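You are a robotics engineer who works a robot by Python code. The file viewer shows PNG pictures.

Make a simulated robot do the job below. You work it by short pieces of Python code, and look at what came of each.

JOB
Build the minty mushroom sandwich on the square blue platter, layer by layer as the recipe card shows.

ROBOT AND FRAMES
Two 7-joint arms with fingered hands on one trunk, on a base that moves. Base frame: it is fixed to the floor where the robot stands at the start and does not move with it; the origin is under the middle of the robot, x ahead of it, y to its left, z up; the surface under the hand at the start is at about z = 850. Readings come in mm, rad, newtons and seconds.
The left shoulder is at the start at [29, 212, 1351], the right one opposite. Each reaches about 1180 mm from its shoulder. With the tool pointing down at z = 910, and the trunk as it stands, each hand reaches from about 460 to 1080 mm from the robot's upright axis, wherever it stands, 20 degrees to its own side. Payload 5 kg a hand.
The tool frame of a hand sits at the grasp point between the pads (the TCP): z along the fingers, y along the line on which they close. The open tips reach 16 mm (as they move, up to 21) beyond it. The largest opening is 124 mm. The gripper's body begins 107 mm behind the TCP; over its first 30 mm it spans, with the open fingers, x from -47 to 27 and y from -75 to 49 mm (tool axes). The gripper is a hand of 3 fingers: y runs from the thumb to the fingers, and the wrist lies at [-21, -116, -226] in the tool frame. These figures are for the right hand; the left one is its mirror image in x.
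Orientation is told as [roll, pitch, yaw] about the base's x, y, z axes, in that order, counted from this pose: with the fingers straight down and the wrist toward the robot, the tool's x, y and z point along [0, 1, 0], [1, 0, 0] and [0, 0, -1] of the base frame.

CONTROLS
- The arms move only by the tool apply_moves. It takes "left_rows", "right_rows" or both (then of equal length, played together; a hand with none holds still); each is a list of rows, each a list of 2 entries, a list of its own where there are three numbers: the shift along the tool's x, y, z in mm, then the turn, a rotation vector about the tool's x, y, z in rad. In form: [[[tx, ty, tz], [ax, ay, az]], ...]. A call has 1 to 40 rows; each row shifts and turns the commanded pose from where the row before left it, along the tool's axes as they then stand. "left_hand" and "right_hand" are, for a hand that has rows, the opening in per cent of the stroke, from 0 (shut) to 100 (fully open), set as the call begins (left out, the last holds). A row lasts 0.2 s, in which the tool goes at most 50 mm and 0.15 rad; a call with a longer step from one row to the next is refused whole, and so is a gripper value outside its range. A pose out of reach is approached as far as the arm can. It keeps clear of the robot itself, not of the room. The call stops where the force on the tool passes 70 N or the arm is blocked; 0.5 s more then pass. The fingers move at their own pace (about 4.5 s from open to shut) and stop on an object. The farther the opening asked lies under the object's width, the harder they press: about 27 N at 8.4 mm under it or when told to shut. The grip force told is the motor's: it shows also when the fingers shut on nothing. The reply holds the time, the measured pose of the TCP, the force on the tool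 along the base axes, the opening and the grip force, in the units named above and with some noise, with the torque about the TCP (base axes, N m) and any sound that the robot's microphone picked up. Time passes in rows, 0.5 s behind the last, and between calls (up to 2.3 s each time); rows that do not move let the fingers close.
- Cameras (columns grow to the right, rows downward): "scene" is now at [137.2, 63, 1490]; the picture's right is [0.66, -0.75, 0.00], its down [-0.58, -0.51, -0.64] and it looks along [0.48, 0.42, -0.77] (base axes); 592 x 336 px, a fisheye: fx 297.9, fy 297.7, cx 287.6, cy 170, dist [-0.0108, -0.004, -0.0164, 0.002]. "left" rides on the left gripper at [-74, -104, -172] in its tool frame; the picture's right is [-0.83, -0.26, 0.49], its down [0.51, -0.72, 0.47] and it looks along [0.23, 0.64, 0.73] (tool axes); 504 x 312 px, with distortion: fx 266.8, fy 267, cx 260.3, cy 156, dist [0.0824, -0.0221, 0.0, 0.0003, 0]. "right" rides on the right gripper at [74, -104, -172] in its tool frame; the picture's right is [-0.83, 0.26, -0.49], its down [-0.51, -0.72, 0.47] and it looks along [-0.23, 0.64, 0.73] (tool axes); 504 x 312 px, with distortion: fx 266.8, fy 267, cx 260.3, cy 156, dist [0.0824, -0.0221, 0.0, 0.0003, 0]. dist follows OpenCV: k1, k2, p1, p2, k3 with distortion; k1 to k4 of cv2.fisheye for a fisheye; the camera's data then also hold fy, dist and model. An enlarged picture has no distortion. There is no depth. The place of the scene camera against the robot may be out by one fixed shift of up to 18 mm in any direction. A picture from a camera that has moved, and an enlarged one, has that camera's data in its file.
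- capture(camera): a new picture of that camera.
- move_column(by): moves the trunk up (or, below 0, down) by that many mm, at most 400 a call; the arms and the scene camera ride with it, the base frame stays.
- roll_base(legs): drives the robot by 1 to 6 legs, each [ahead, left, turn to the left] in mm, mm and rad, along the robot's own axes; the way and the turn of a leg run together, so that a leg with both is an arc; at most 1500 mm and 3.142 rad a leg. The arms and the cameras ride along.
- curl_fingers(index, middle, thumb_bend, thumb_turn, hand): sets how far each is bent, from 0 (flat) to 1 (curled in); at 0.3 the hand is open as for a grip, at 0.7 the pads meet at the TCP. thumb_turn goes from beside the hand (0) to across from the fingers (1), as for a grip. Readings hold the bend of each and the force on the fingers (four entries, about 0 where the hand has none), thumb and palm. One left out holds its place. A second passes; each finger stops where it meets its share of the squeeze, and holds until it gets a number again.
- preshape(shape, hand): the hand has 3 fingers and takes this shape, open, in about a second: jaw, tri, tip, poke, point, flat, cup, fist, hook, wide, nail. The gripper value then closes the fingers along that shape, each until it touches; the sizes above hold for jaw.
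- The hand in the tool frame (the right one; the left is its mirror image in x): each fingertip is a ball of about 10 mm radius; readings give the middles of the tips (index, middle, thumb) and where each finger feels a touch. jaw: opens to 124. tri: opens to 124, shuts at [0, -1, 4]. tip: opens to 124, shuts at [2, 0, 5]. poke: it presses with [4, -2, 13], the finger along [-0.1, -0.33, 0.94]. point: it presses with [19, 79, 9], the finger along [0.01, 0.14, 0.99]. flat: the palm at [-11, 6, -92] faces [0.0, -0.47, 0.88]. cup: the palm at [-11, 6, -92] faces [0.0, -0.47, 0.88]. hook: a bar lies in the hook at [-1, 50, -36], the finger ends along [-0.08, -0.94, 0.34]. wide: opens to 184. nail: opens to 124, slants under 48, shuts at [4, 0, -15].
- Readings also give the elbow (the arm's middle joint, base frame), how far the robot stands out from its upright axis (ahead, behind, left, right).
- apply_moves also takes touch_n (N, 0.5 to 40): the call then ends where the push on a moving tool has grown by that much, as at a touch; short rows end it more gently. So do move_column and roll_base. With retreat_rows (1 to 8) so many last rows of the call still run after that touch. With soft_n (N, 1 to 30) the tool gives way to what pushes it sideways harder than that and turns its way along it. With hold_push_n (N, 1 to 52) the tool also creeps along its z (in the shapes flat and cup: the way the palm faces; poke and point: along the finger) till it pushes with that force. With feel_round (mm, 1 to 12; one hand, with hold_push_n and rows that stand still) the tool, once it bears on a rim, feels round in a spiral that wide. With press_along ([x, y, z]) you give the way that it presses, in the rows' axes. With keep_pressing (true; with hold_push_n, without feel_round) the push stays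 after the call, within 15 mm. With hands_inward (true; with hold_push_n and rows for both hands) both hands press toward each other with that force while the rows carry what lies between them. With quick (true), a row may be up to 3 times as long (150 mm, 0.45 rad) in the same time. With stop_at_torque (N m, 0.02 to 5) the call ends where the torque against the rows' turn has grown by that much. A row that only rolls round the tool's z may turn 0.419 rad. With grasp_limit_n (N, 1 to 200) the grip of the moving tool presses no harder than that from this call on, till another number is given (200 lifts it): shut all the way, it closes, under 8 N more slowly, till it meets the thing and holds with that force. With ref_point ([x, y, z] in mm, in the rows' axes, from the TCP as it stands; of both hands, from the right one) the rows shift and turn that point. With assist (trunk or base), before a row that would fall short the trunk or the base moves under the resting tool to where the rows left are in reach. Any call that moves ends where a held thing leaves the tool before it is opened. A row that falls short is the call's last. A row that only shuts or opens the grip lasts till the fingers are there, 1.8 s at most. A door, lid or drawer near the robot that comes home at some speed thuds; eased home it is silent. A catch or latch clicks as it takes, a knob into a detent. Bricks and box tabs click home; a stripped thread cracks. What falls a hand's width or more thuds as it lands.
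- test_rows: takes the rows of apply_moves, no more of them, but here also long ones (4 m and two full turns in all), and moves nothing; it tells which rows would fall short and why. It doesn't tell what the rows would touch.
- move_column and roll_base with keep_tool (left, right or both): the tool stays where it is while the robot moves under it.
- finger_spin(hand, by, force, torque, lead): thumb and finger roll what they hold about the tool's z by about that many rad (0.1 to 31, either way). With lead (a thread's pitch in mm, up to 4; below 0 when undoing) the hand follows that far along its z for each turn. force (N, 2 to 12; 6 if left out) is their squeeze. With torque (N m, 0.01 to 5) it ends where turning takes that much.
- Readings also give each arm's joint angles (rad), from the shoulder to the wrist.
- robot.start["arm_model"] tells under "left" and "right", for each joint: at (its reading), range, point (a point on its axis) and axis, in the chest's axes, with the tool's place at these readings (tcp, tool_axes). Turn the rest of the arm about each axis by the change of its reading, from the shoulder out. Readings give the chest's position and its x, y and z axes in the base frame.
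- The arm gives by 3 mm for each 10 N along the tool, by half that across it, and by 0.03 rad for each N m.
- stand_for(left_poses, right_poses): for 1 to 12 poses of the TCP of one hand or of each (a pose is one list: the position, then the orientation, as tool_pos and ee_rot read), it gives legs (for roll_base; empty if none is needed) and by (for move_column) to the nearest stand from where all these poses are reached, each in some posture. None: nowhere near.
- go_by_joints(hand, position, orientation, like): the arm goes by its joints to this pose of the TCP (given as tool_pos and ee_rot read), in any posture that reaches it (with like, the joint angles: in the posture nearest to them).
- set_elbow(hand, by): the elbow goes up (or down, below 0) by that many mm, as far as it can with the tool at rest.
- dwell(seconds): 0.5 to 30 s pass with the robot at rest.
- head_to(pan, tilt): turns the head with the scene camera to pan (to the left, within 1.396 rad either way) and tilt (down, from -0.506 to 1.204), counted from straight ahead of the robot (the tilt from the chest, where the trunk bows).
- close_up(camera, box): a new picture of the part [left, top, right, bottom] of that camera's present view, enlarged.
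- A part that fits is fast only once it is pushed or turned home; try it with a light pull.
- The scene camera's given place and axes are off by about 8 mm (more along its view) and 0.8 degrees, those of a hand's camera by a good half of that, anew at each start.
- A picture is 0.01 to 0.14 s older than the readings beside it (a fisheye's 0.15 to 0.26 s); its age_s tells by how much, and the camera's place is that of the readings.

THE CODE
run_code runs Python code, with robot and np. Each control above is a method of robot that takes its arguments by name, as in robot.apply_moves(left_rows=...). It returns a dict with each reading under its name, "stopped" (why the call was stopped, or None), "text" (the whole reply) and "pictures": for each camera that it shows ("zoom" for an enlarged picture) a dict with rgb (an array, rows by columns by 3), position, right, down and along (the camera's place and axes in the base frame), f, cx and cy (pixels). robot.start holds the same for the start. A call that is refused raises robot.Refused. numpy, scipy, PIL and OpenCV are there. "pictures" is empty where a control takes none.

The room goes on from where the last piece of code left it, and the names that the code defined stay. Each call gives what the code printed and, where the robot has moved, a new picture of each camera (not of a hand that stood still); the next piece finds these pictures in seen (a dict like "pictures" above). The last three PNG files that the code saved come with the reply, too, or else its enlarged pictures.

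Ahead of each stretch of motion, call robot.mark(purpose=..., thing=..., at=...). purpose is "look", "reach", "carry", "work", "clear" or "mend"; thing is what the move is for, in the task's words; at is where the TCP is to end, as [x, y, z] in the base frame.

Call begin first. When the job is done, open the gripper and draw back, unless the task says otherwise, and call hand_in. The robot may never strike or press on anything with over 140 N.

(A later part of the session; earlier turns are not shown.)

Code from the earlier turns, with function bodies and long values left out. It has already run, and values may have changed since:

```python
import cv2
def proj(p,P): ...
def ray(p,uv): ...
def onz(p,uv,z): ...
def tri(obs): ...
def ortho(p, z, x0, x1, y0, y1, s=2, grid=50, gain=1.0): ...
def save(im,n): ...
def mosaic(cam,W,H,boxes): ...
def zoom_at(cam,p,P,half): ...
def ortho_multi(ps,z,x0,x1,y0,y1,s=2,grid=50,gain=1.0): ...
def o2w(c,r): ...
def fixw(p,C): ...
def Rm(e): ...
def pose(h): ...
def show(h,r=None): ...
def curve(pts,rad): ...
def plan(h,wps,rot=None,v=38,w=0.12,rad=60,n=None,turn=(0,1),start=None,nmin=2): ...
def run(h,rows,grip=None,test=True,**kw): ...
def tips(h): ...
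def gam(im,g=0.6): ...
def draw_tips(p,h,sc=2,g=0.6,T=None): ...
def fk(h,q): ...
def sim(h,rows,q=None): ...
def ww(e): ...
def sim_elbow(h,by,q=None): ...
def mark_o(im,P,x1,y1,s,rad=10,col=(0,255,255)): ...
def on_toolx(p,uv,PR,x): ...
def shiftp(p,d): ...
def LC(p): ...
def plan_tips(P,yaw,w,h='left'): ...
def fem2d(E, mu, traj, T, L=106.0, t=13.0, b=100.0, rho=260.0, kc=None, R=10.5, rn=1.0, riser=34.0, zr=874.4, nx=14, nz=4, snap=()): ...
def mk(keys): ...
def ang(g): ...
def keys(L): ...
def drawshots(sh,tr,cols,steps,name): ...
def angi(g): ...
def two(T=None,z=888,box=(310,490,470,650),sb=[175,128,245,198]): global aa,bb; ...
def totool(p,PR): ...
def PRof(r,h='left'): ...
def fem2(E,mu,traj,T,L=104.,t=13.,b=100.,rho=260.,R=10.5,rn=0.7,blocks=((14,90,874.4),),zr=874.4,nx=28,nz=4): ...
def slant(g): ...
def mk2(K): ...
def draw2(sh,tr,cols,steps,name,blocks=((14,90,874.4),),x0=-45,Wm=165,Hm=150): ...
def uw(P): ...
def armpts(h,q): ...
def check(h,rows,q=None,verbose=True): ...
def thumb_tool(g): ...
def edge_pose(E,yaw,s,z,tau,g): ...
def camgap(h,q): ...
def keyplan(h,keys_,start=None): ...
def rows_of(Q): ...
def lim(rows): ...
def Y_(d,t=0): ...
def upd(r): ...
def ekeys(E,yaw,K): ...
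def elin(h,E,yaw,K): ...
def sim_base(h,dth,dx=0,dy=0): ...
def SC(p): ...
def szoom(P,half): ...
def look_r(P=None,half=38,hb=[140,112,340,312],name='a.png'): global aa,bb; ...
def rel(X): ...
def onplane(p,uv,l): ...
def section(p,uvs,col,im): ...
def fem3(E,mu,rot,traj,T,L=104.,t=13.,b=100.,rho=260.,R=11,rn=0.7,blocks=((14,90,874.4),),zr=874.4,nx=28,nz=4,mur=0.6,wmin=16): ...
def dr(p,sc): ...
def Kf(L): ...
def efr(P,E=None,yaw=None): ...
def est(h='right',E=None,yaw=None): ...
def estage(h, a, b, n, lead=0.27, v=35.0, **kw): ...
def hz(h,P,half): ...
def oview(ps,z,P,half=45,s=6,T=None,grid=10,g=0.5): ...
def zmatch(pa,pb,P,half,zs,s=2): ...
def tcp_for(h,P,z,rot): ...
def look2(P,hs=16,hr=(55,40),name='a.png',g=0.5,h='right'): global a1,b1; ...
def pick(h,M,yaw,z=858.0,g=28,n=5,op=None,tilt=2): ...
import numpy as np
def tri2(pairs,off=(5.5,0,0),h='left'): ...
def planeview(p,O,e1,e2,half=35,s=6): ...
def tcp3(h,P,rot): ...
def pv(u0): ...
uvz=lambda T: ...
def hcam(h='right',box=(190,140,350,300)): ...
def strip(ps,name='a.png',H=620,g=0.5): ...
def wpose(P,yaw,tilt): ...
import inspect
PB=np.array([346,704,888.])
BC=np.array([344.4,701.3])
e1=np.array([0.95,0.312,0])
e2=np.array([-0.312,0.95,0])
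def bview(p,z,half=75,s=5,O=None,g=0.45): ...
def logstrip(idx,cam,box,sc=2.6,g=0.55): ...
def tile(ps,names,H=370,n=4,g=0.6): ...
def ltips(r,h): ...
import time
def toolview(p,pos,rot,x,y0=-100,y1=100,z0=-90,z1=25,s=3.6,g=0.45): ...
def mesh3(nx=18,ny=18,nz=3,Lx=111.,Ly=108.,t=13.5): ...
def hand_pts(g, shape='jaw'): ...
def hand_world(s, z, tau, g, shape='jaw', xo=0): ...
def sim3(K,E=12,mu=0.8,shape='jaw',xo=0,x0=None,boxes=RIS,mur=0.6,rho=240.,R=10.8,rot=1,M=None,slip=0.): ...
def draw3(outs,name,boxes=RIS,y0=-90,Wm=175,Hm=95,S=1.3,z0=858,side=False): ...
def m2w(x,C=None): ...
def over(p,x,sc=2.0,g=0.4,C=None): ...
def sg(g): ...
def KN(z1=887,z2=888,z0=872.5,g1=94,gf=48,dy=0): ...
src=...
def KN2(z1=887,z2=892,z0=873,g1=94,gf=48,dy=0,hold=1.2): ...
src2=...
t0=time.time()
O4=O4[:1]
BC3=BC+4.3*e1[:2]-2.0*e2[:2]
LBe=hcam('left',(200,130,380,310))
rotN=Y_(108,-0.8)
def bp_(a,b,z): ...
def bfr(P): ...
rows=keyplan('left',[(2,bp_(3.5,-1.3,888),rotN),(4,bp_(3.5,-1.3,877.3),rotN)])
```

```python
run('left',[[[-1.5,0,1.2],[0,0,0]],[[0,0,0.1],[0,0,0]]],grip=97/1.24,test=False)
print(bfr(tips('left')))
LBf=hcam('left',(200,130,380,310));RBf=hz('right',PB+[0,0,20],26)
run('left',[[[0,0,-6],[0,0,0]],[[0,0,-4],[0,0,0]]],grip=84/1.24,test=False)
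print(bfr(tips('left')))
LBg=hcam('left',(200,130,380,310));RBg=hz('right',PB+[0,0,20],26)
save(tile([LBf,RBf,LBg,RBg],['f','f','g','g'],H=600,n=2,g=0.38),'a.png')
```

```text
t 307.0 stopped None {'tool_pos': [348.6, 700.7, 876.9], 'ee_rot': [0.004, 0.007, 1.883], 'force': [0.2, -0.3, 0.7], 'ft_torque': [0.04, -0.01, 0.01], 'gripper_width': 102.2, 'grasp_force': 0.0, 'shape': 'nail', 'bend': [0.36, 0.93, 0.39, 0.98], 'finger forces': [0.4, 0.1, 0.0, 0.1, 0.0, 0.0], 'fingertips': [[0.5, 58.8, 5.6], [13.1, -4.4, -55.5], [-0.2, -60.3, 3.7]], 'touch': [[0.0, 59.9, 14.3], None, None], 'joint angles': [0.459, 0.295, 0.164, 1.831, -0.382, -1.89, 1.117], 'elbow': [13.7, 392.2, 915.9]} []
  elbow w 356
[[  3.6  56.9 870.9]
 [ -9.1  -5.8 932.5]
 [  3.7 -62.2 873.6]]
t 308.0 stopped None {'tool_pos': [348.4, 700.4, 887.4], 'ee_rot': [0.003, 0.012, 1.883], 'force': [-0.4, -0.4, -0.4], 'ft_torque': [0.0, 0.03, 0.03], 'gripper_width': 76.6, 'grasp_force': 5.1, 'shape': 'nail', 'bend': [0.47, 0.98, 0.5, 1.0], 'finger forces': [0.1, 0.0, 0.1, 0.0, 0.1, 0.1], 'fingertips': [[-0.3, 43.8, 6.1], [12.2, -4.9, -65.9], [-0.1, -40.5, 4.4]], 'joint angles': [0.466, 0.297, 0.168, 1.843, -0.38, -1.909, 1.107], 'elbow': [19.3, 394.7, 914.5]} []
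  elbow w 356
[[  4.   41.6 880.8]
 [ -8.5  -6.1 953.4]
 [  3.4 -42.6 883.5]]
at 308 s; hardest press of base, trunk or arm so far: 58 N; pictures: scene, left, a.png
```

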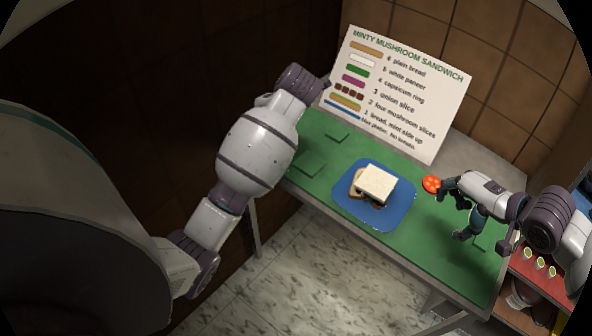

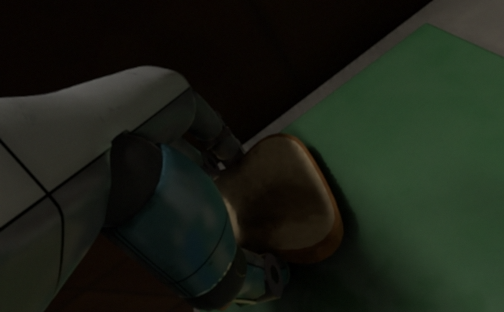

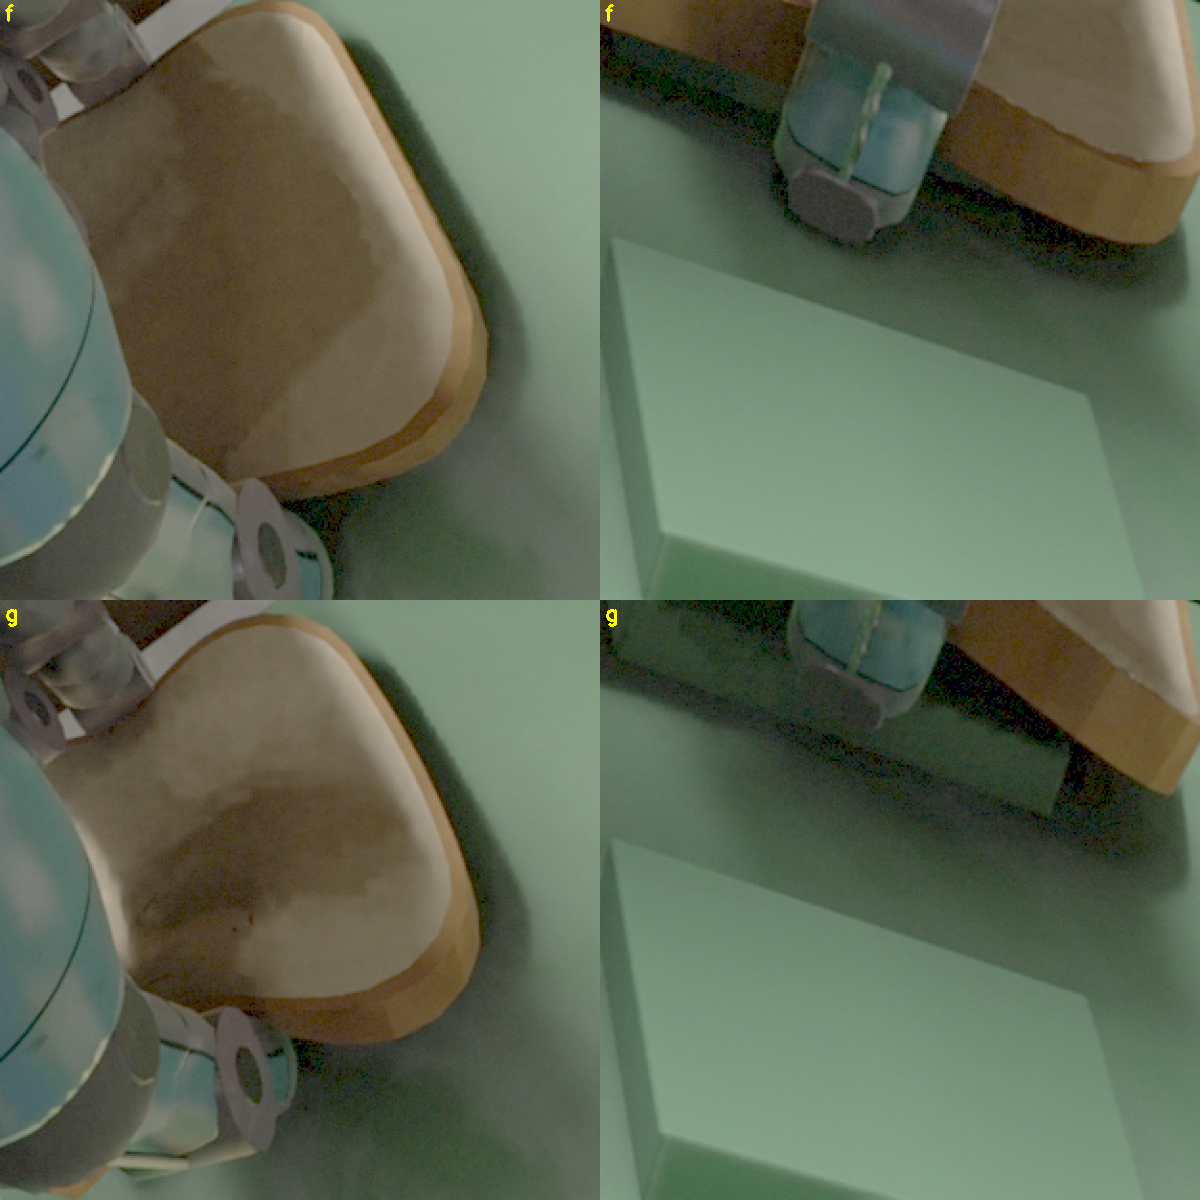

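```python
r=robot.capture(camera='left');print(r['text'][:1500])
LBh=hcam('left',(190,130,350,290));RBh=hz('right',PB+[0,0,20],30)
Kr=[(0,-14,874,-1,114),(0.2,-5.7,873.6,-1.3,99),(0.35,1,877,-1.4,86),(0.5,7,882,-1.6,76),(0.7,13.9,883.5,-1.8,64.2),(0.8,13.9,883.5,-1.8,64.2)]
def hp2(g,shape='jaw'): return hand_pts0(g,shape)
hand_pts0=hand_pts
src_h=inspect.getsource(hand_pts).replace("def hand_pts(","def hand_pts(").replace("(68-g)/20","(GTR-g)/20");GTR=64
exec(src_h)
O5=[sim4(Kr,shape='nail',E=16,mu=mu,ey=ey,xo=0,slip=5,R=11.5) for mu,ey in [(0.6,0.2),(1.0,0.1)]]
draw3([o[1:] for o in O5],'b.png',side=True,S=1.4,Hm=75)
save(np.vstack([np.hstack([over(LC(LBh),o[-1][0],C=BC3)[:,150:850],over(RBh,o[-1][0],C=BC3)[:,200:]]) for o in O5]),'a.png')
```

```text
taken
at 309 s; hardest press of base, trunk or arm so far: 58 N; pictures: b.png, a.png
```

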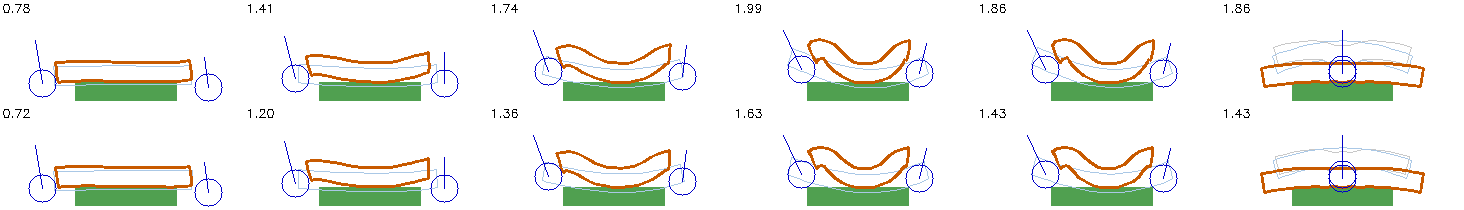

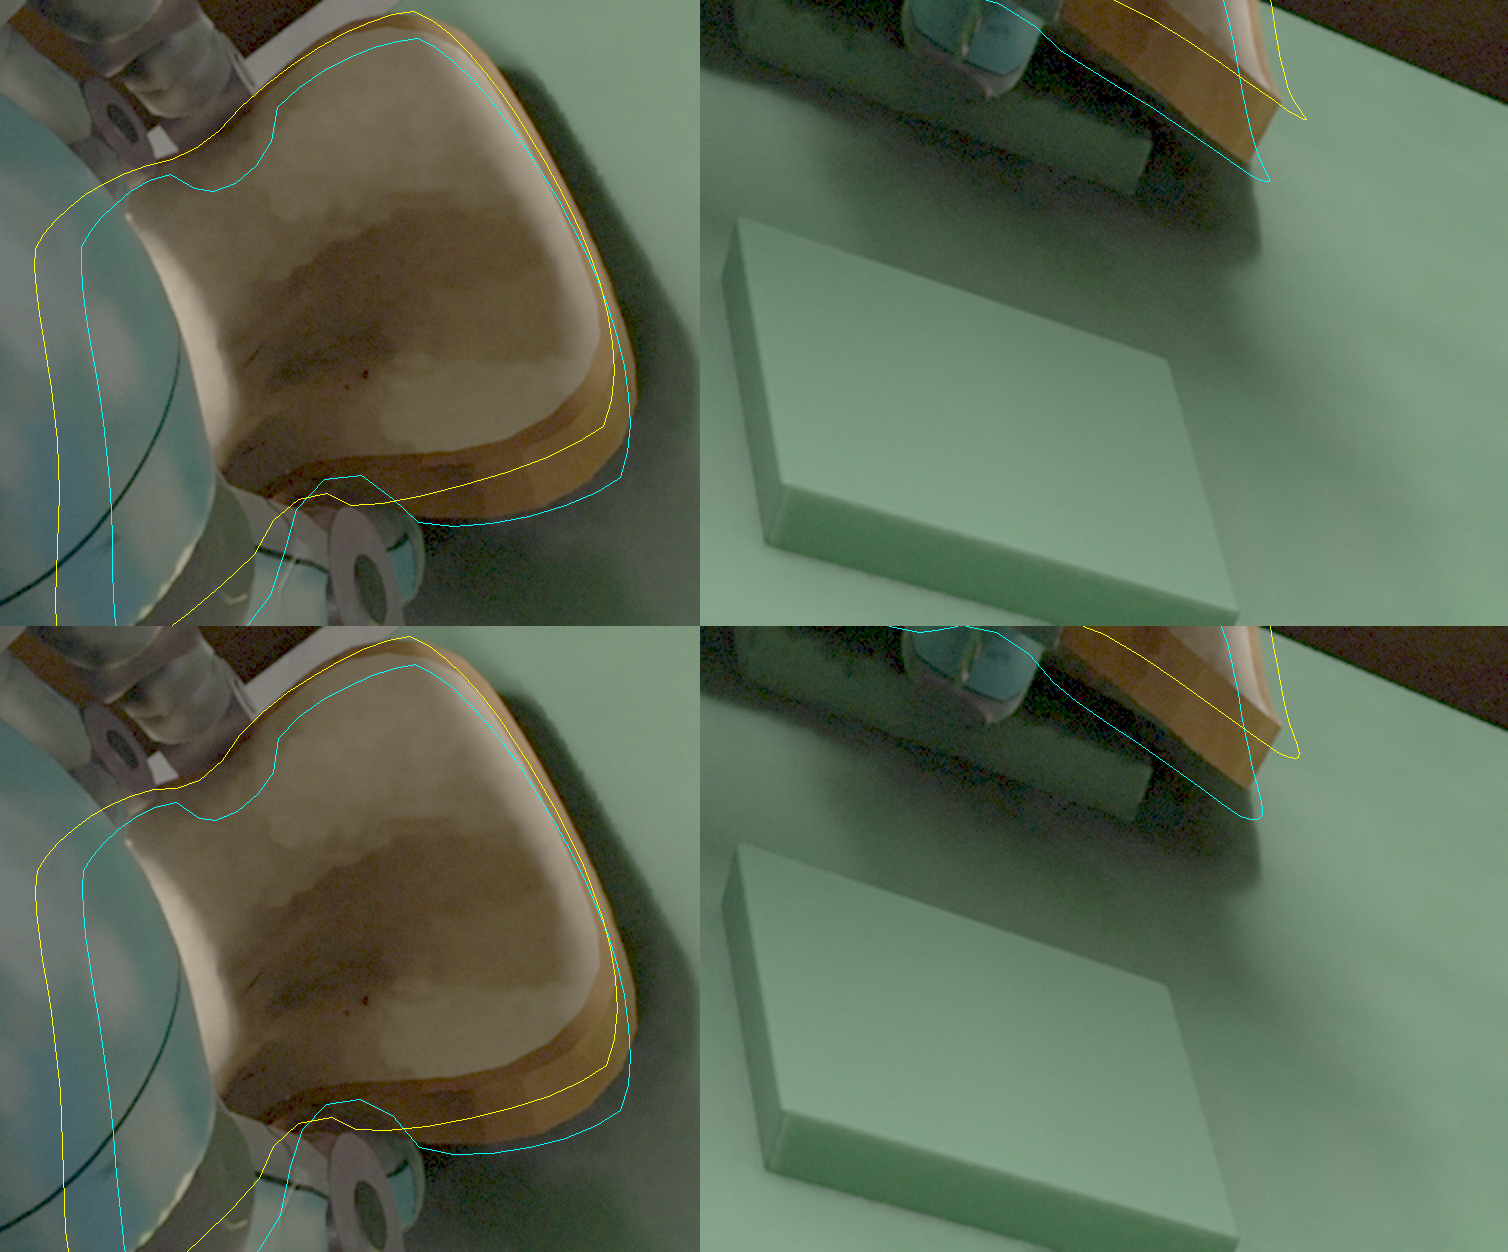

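```python
run('left',[[[0.5,0,-4],[0,0,0]],[[0.5,0,-3],[0,0,0]],[[0.5,0,-1.5],[0,0,0]],[[0,0,-1.5],[0,0,0]]],grip=59/1.24,test=False,grasp_limit_n=5)
print(bfr(tips('left')))
LBi=hcam('left',(190,130,350,290));RBi=hz('right',PB+[0,0,20],30)
save(tile([LBh,RBh,LBi,RBi],['h','h','i','i'],H=600,n=2,g=0.38),'a.png')
```

```text
t 309.8 stopped None {'tool_pos': [348.1, 698.8, 896.9], 'ee_rot': [0.003, 0.012, 1.883], 'force': [-0.7, 0.4, -1.0], 'ft_torque': [-0.03, -0.02, -0.01], 'gripper_width': 71.4, 'grasp_force': 5.5, 'shape': 'nail', 'bend': [0.48, 1.0, 0.5, 1.0], 'finger forces': [0.0, 0.0, 0.0, 0.0, 0.0, 0.0], 'fingertips': [[-0.6, 41.9, 4.3], [12.4, -3.0, -68.6], [-1.3, -38.5, -0.3]], 'joint angles': [0.473, 0.3, 0.169, 1.859, -0.382, -1.929, 1.094], 'elbow': [16.5, 397.9, 916.8]} []
  elbow w 360
[[  3.5  38.3 892.1]
 [ -9.5  -5.6 965.6]
 [  3.8 -42.  897.7]]
at 310 s; hardest press of base, trunk or arm so far: 58 N; pictures: scene, left, a.png
```

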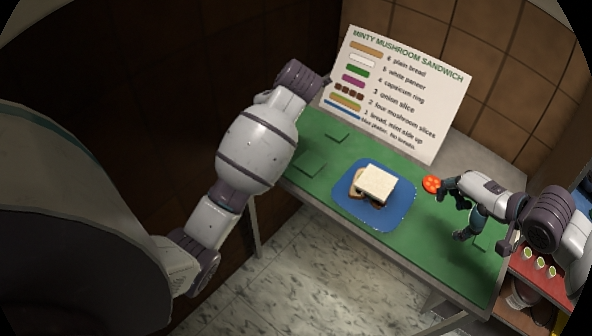

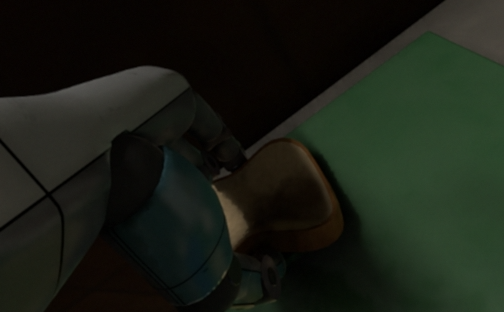

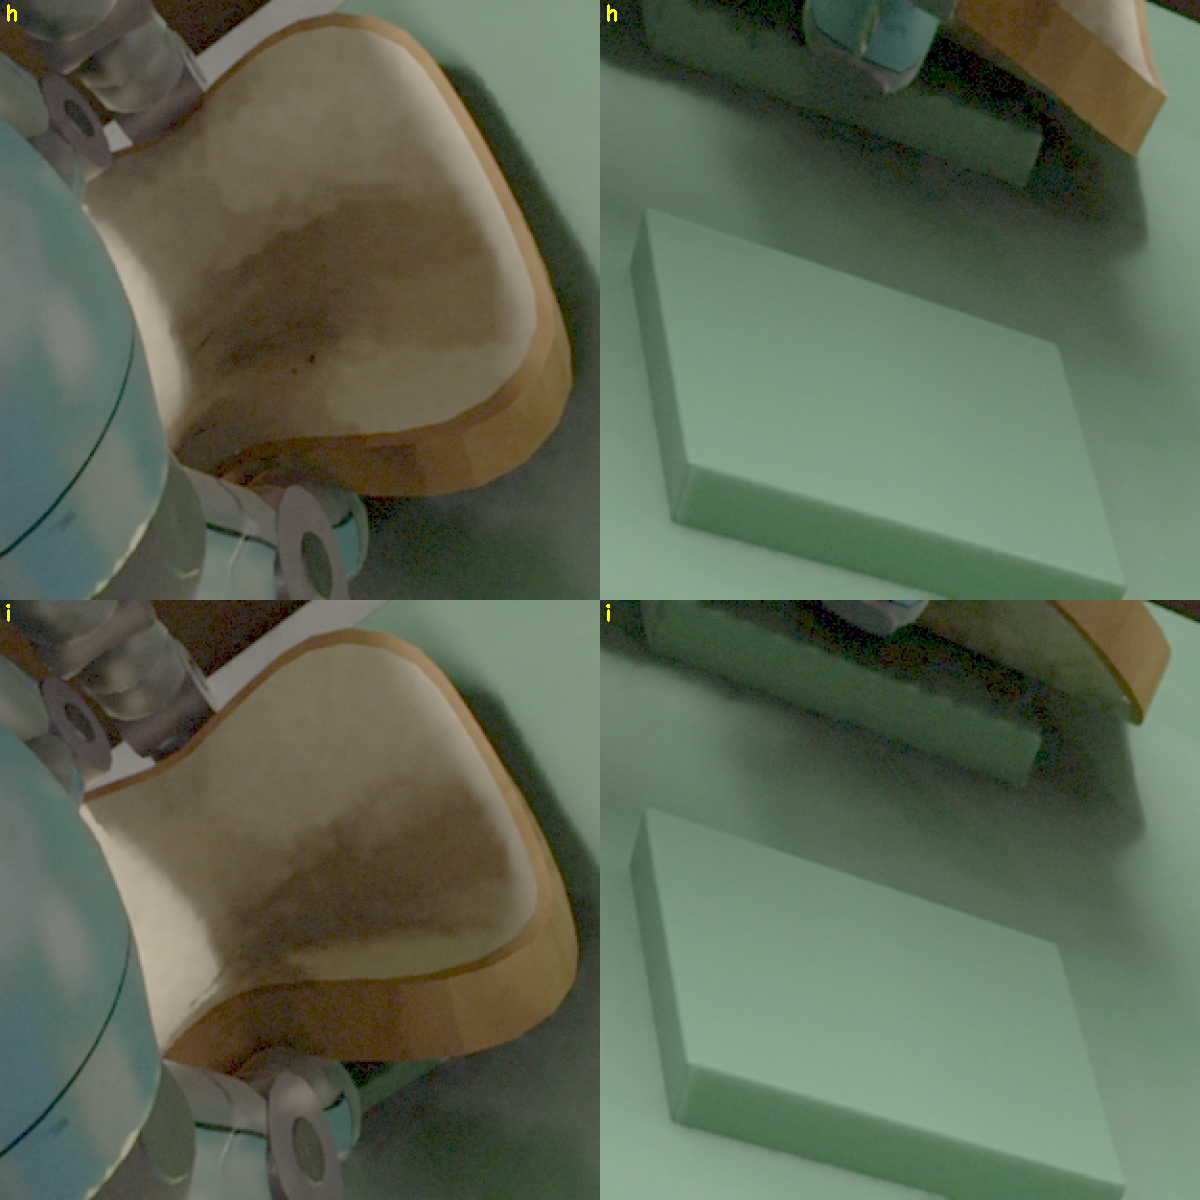

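```python
LBj=hcam('left',(190,130,350,290));RBj=hz('right',PB+[0,0,20],30)
save(tile([LBi,RBi,LBj,RBj],['i','i','j','j'],H=600,n=2,g=0.38),'a.png')
```

```text
at 310 s; hardest press of base, trunk or arm so far: 58 N; pictures: a.png
```

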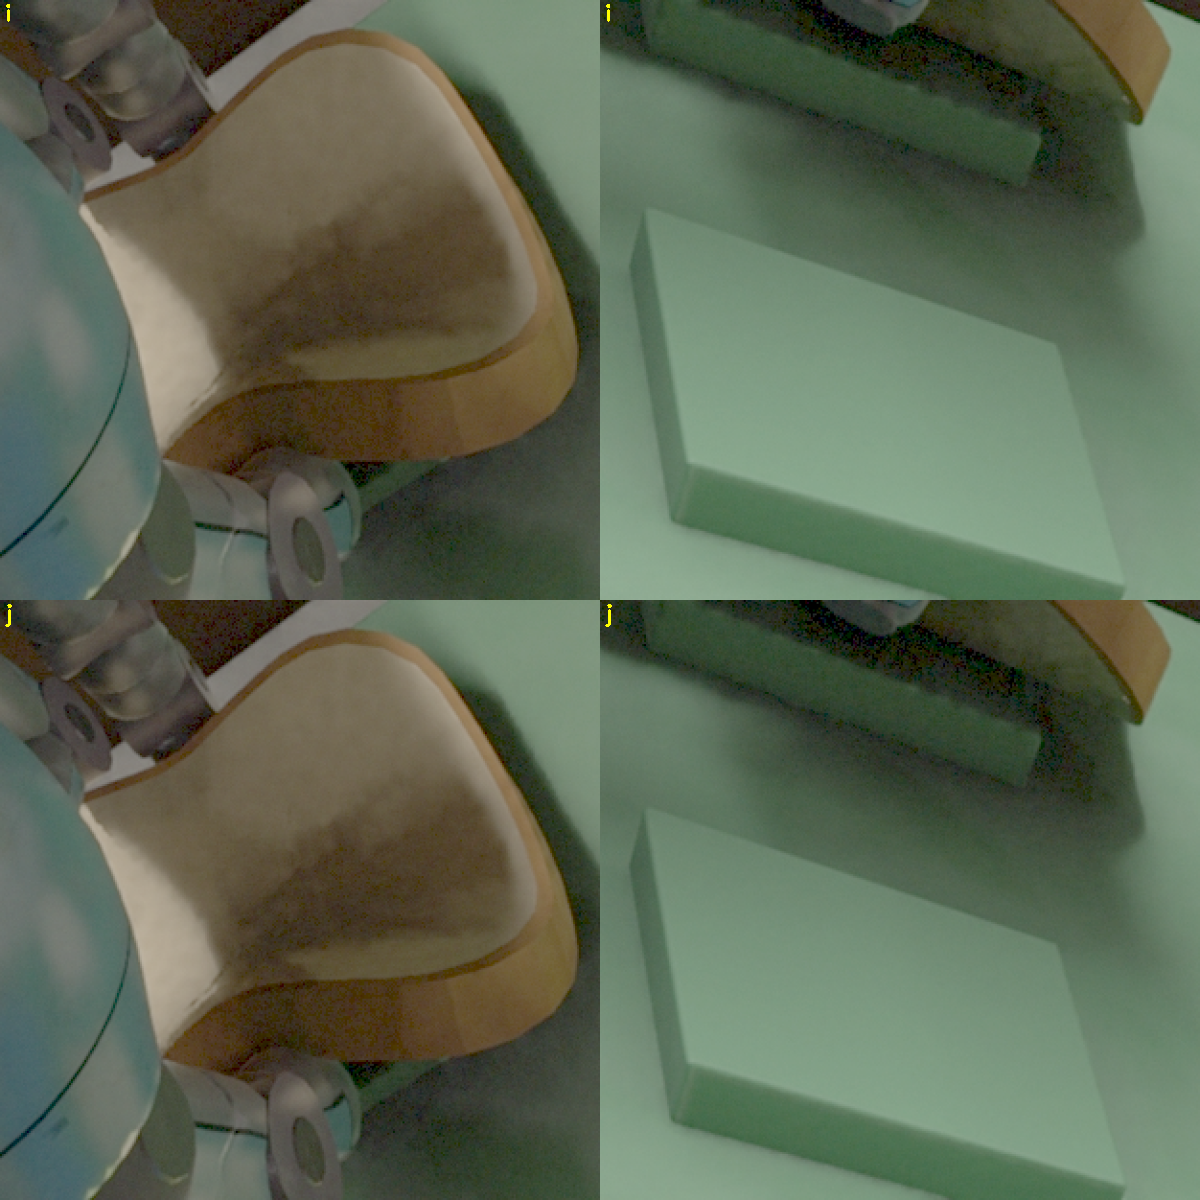

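```python
def hand_pts(g,shape='jaw'):
    f=float(np.interp(g,FG[0],FG[1]));fi=float(np.interp(g,FG[0],FG[2]))
    a=np.radians(np.interp(g,[0,35,62,70,100,124],[30,30,28,25,10,-8])*(1-f)+68*f);b=np.array([0,-(g/2+10.4),4-19.5*f]);j=b+31*np.array([0,-np.sin(a),-np.cos(a)])
    P=[[b,j,np.array([0,np.interp(g,[0,70,100],[-35,-52,-55])-8*f,-64])]]
    a=np.radians(np.interp(g,[0,30,70,100,124],[14,14,8,-12,-24])*(1-fi)+56*fi)
    b=np.array([0,g/2+9.6,4.7-19.5*f]);j=b+22*np.array([0,np.sin(a),-np.cos(a)]);P.append([b,j,j+[0,np.interp(g,[0,70,100,124],[10,4,0,-3])+6*fi,-27]])
    return np.array(P)
FG=([42,50,60.4,64.2,124],[0.95,0.65,0.22,0,0],[0.9,0.55,0.08,0,0])
Kr2=Kr+[(1.05,14.5,897.7,-3.5,60.4)]
Ka=Kr2+[(1.4,14.5,925,-3.5,60.4),(2.0,14.5,925,-3.5,60.4)]
Kb=Kr2+[(1.4,23,900,-5,44),(1.7,23,925,-3,44),(2.2,23,925,-3,44)]
t0=time.time()
O6=[sim4(K,shape='nail',E=16,mu=mu,ey=0.2,xo=-1,slip=8,R=11.5) for K in (Ka,Kb) for mu in (0.45,0.7)]
draw3([o[5:] for o in O6],'b.png',side=True,S=1.4,Hm=110);print(time.time()-t0)
def ov2(p,x):
    im=over(p,x,C=BC3)
    for t in tips('left')[[0,2]]:
        c=proj(p,t)*2;rr=10*p['f']/((t-p['position'])@p['along'])*2;cv2.circle(im,(int(c[0]),int(c[1])),int(rr),(255,0,0),1)
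    return im
save(np.hstack([ov2(LC(LBj),o[6][0])[:,150:850] for o in O6[:2]]),'a.png')
```

```text
50.22127056121826
at 310 s; hardest press of base, trunk or arm so far: 58 N; pictures: b.png, a.png
```

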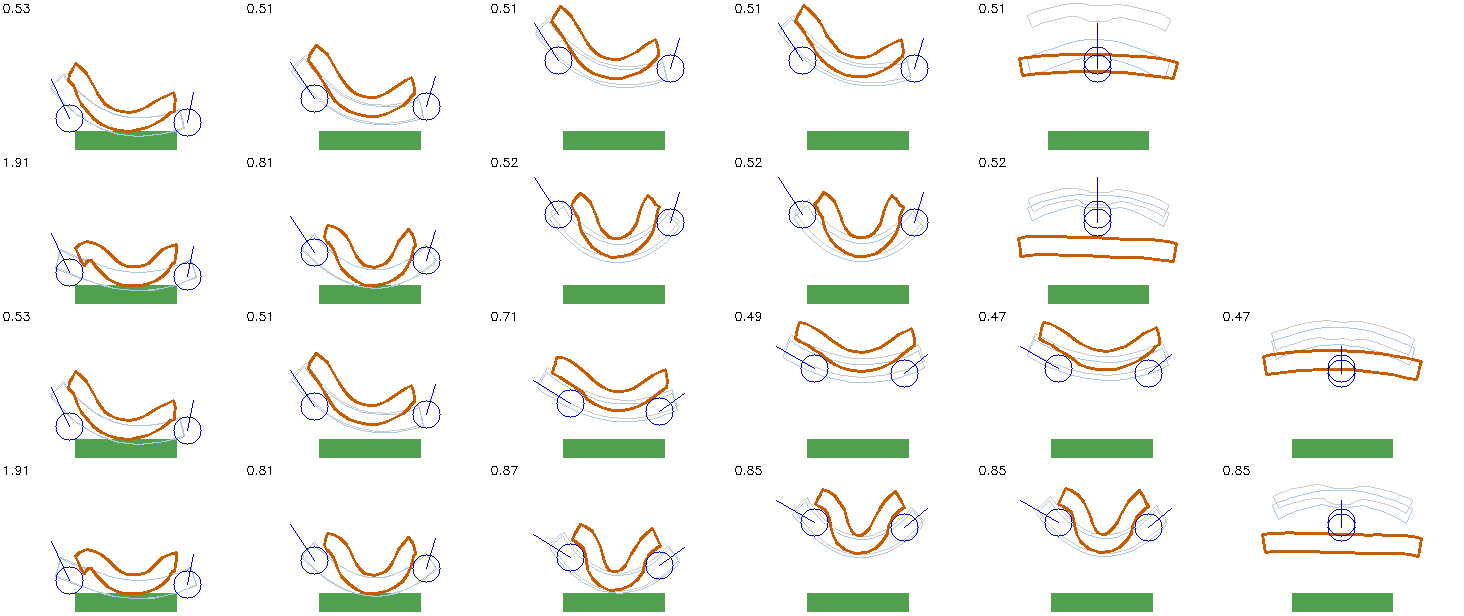

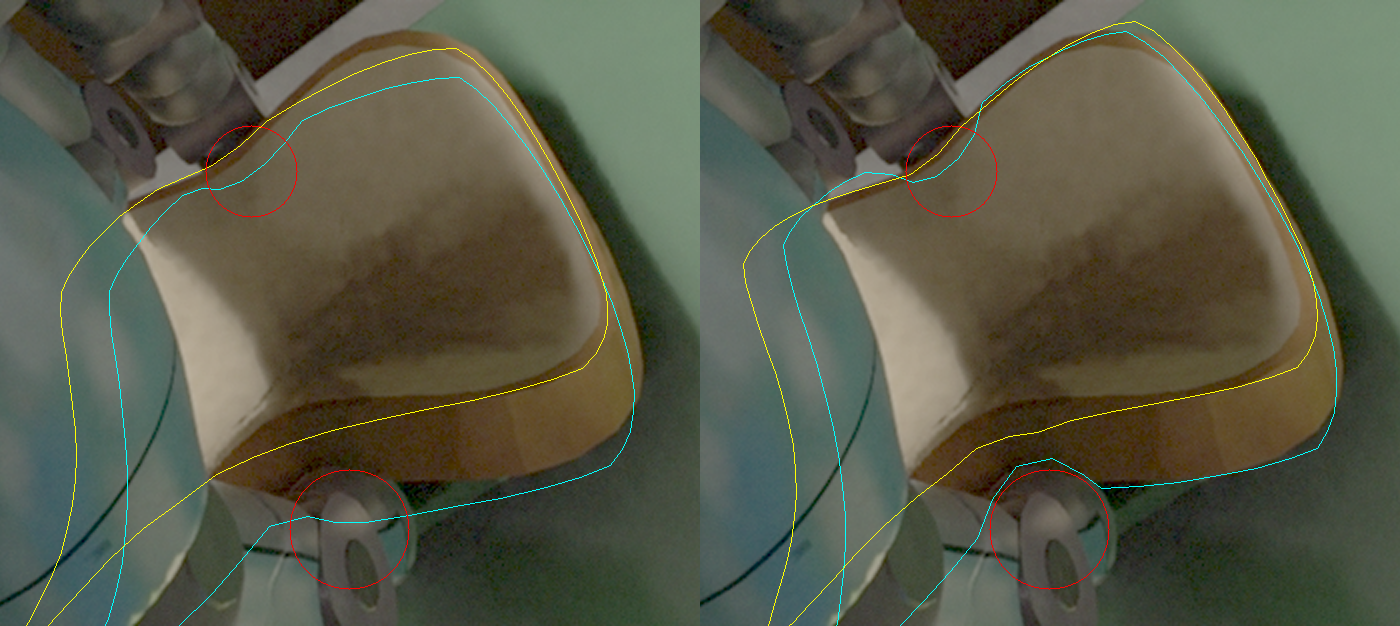

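```python
FG=([36,42,50,60.4,64.2,124],[1,0.95,0.65,0.22,0,0],[1,0.9,0.55,0.08,0,0])
def KK(g,z,z3): return Kr2+[(1.3,sg(g)+1,z,-2,g),(1.45,sg(g)+1,z3,-1,g),(1.7,sg(g)+1,920,-1,g),(1.9,sg(g)+1,920,-1,g),(2.1,sg(g)+1,896,-1,g),(2.5,sg(112),882,0,112),(2.7,sg(112),882,0,112)]
t0=time.time();O7=[]
for K,mu in [(KK(44,890,886),0.7),(KK(36,900,886),0.7),(KK(44,890,886),1.0),(KK(52,892,886),0.7)]:
    try:O7.append(sim4(K,shape='nail',E=16,mu=mu,ey=0.2,xo=-1,slip=8,R=11.5))
    except Exception as e:print(e)
draw3([[o[i] for i in (7,8,10,11,13,10)] for o in O7],'b.png',side=True,S=1.2,Hm=110);print(time.time()-t0)
```

```text
66.54477596282959
at 310 s; hardest press of base, trunk or arm so far: 58 N; pictures: b.png
```

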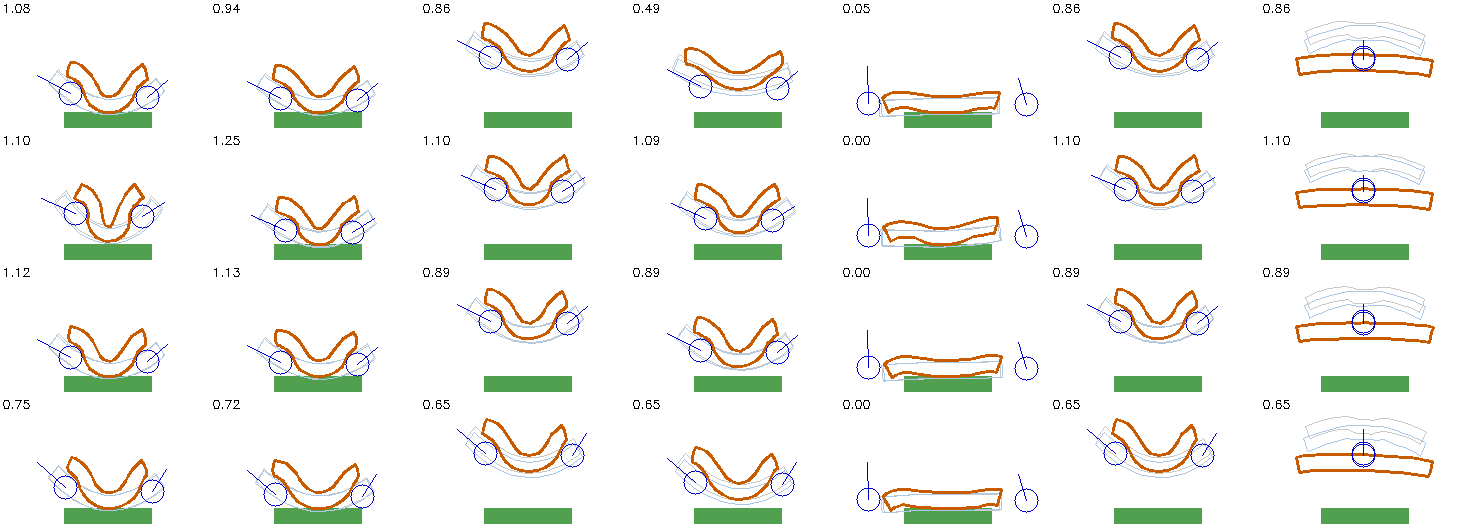

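```python
run('left',[[[0.3,0,3.5],[0,0,0]],[[0.3,0,3.5],[0,0,0]],[[0.3,0,2.5],[0,0,0]]],grip=55/1.24,test=False,grasp_limit_n=9)
print(bfr(tips('left')))
LBk=hcam('left',(190,130,350,290));RBk=hz('right',PB+[0,0,20],30)
save(tile([LBj,RBj,LBk,RBk],['j','j','k','k'],H=600,n=2,g=0.38),'a.png')
```

```text
t 310.6 stopped None {'tool_pos': [347.1, 700.5, 887.8], 'ee_rot': [0.003, 0.01, 1.883], 'force': [0.3, 0.9, 3.3], 'ft_torque': [0.1, 0.07, 0.01], 'gripper_width': 71.8, 'grasp_force': 9.2, 'shape': 'nail', 'bend': [0.51, 1.0, 0.5, 1.0], 'finger forces': [2.3, 0.1, 0.0, 0.0, 0.1, 0.0], 'fingertips': [[-0.9, 36.6, 4.8], [12.0, -3.1, -71.2], [0.5, -34.5, -1.2]], 'touch': [[-1.2, 36.8, 13.9], None, None], 'joint angles': [0.464, 0.295, 0.171, 1.848, -0.384, -1.909, 1.103], 'elbow': [18.6, 395.4, 917.7]} []
  elbow w 357
[[  3.4  34.9 882.6]
 [ -9.5  -3.9 959.1]
 [  1.6 -36.1 889.3]]
at 311 s; hardest press of base, trunk or arm so far: 58 N; pictures: scene, left, a.png
```

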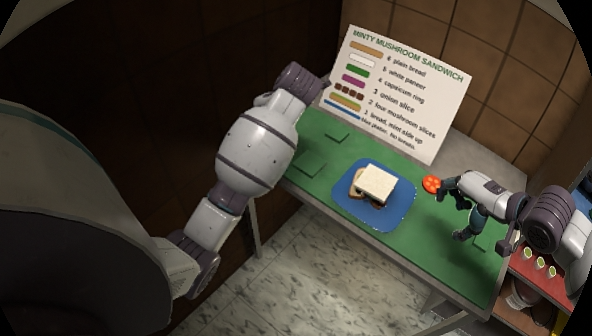

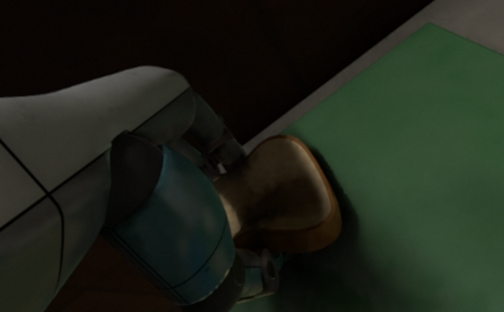

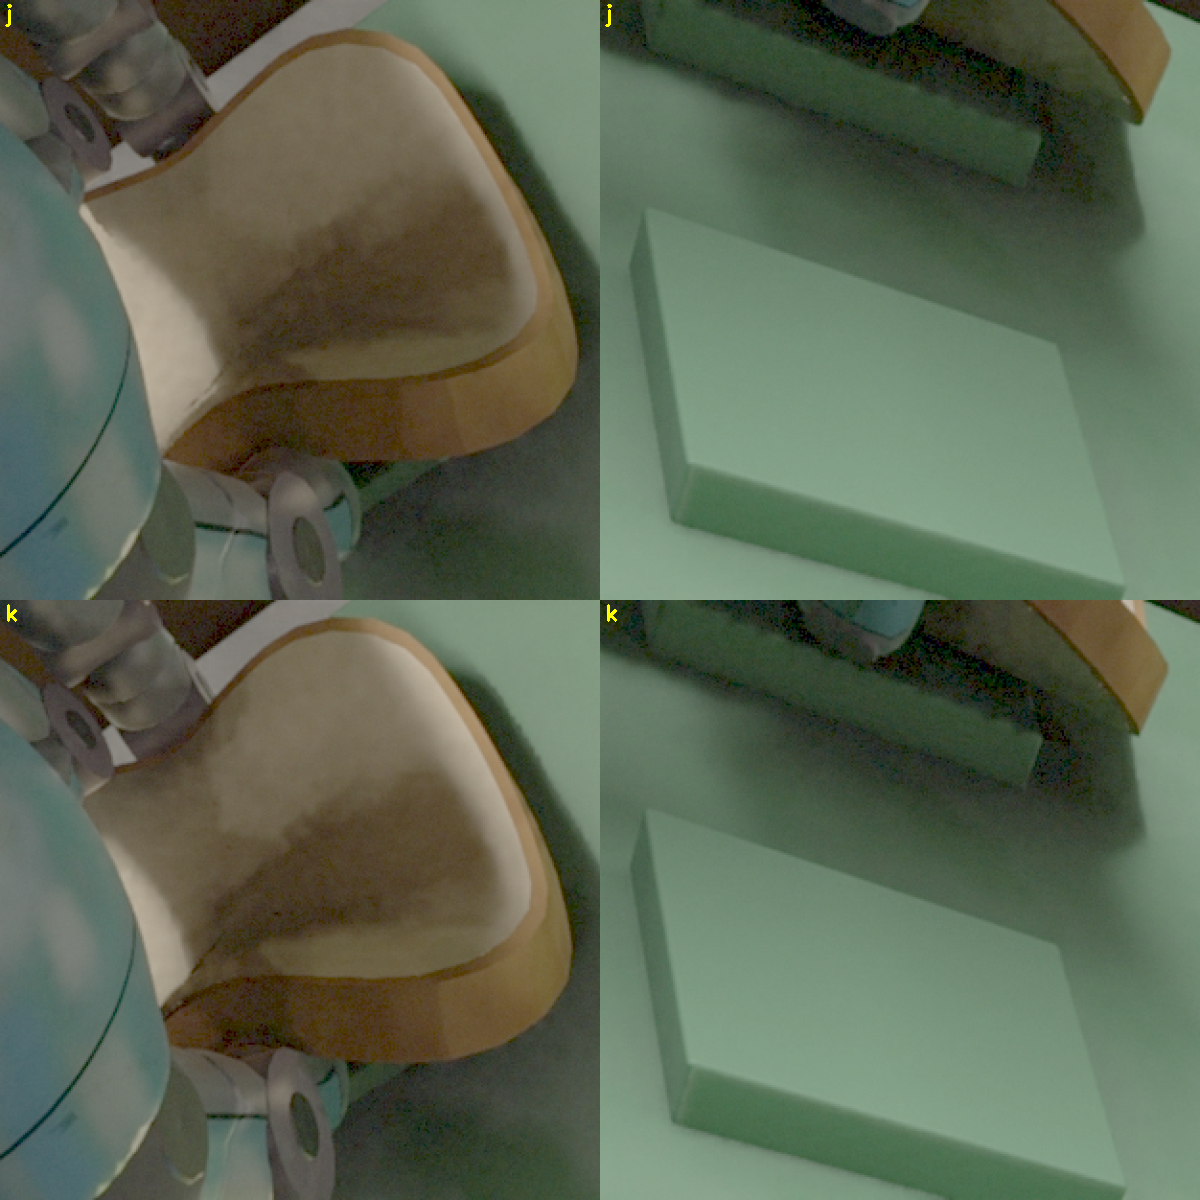

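```python
run('left',[[[-0.3,0,-4],[0,0,0]],[[-0.3,0,-3],[0,0,0]],[[0,0,-2.5],[0,0,0]]],test=False,grasp_limit_n=3.5)
print(bfr(tips('left')))
LBl=hcam('left',(190,130,350,290));RBl=hz('right',PB+[0,0,20],30)
save(tile([LBj,RBj,LBl,RBl],['j','j','l','l'],H=600,n=2,g=0.38),'a.png')
```

```text
t 311.6 stopped None {'tool_pos': [347.0, 699.5, 896.3], 'ee_rot': [0.003, 0.012, 1.883], 'force': [-0.7, -0.8, -0.9], 'ft_torque': [0.02, 0.0, -0.04], 'gripper_width': 71.8, 'grasp_force': 3.7, 'shape': 'nail', 'bend': [0.48, 0.99, 0.5, 1.0], 'finger forces': [0.0, 0.0, 0.1, 0.0, 0.0, 0.1], 'fingertips': [[0.0, 41.9, 5.1], [12.1, -3.1, -68.6], [-0.3, -38.5, -0.5]], 'joint angles': [0.473, 0.297, 0.171, 1.859, -0.386, -1.927, 1.093], 'elbow': [20.4, 396.1, 917.3]} []
  elbow w 357
[[  2.1  39.3 890.7]
 [-10.   -4.7 965. ]
 [  2.  -41.  897.3]]
at 312 s; hardest press of base, trunk or arm so far: 58 N; pictures: scene, left, a.png
```

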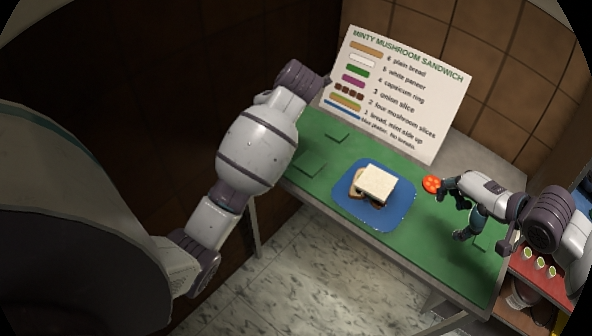

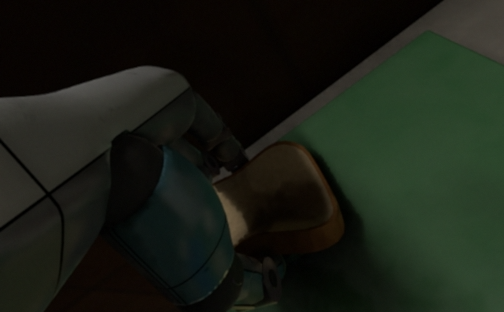

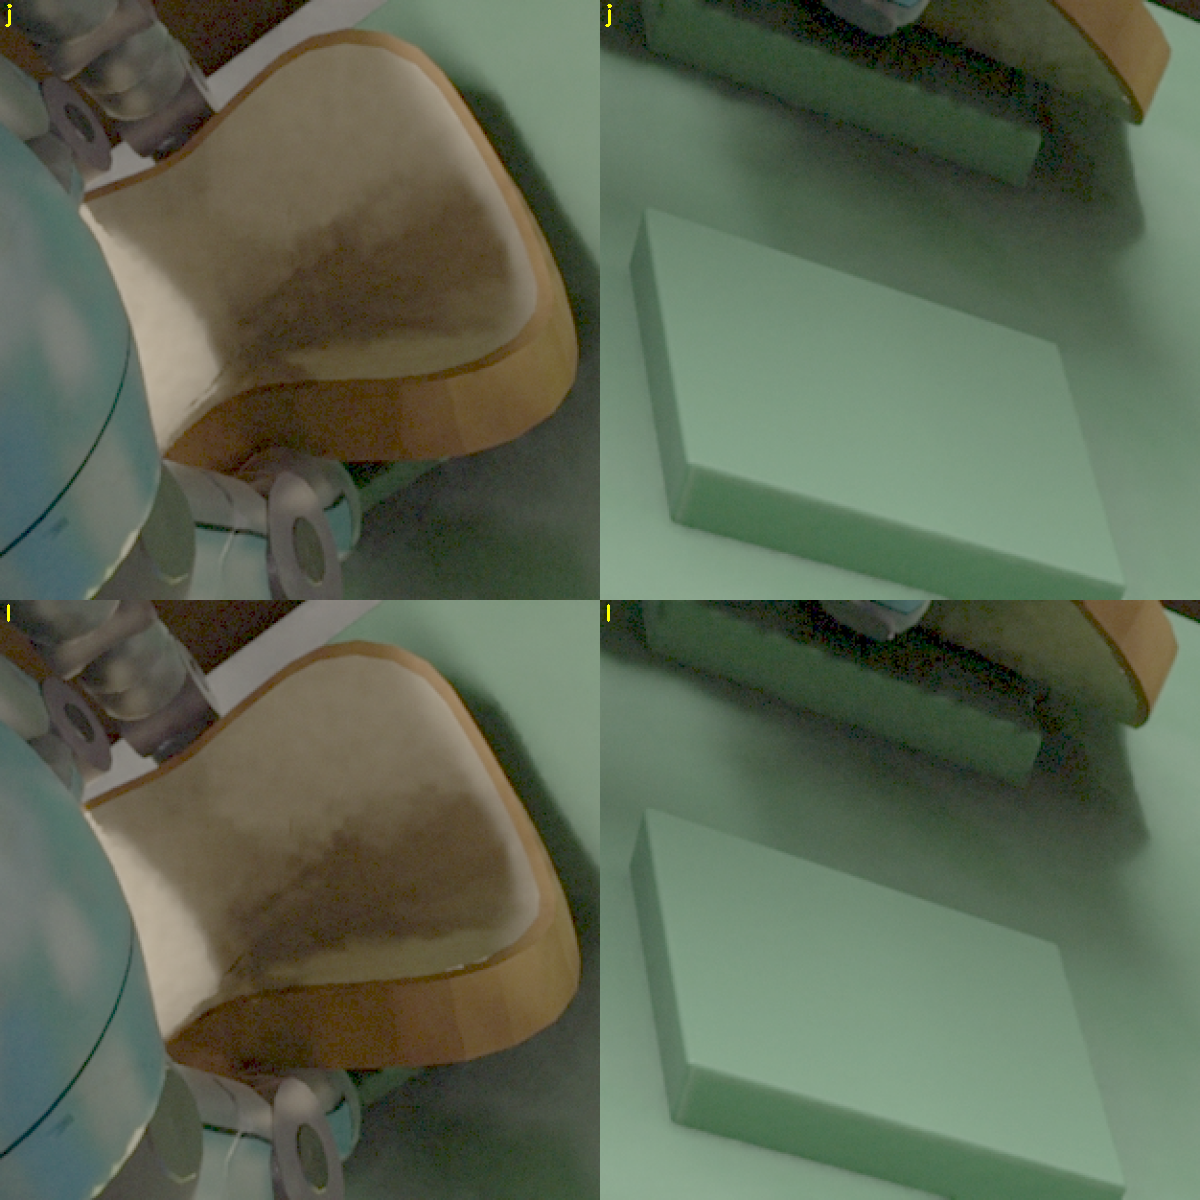

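```python
run('left',[[[-0.4,0,-4],[0,0,0]],[[-0.4,0,-4],[0,0,0]],[[-0.4,0,-4],[0,0,0]]],test=False)
print(bfr(tips('left')))
LBm=hcam('left',(190,130,350,290));RBm=hz('right',PB+[0,0,20],30)
save(tile([LBl,RBl,LBm,RBm],['l','l','m','m'],H=600,n=2,g=0.38),'a.png')
```

```text
t 312.6 stopped None {'tool_pos': [348.8, 700.3, 908.7], 'ee_rot': [0.003, 0.012, 1.883], 'force': [0.0, 0.3, -0.3], 'ft_torque': [0.0, 0.01, 0.04], 'gripper_width': 71.3, 'grasp_force': 3.5, 'shape': 'nail', 'bend': [0.48, 0.98, 0.5, 1.0], 'finger forces': [0.0, 0.0, 0.0, 0.0, 0.0, 0.0], 'fingertips': [[0.0, 42.7, 5.2], [12.9, -4.5, -66.2], [0.4, -40.7, -0.8]], 'joint angles': [0.485, 0.312, 0.166, 1.871, -0.375, -1.951, 1.087], 'elbow': [20.2, 402.6, 922.0]} []
  elbow w 363
[[  4.1  40.3 903. ]
 [ -8.9  -6.  975. ]
 [  3.3 -43.  910. ]]
at 313 s; hardest press of base, trunk or arm so far: 58 N; pictures: scene, left, a.png
```

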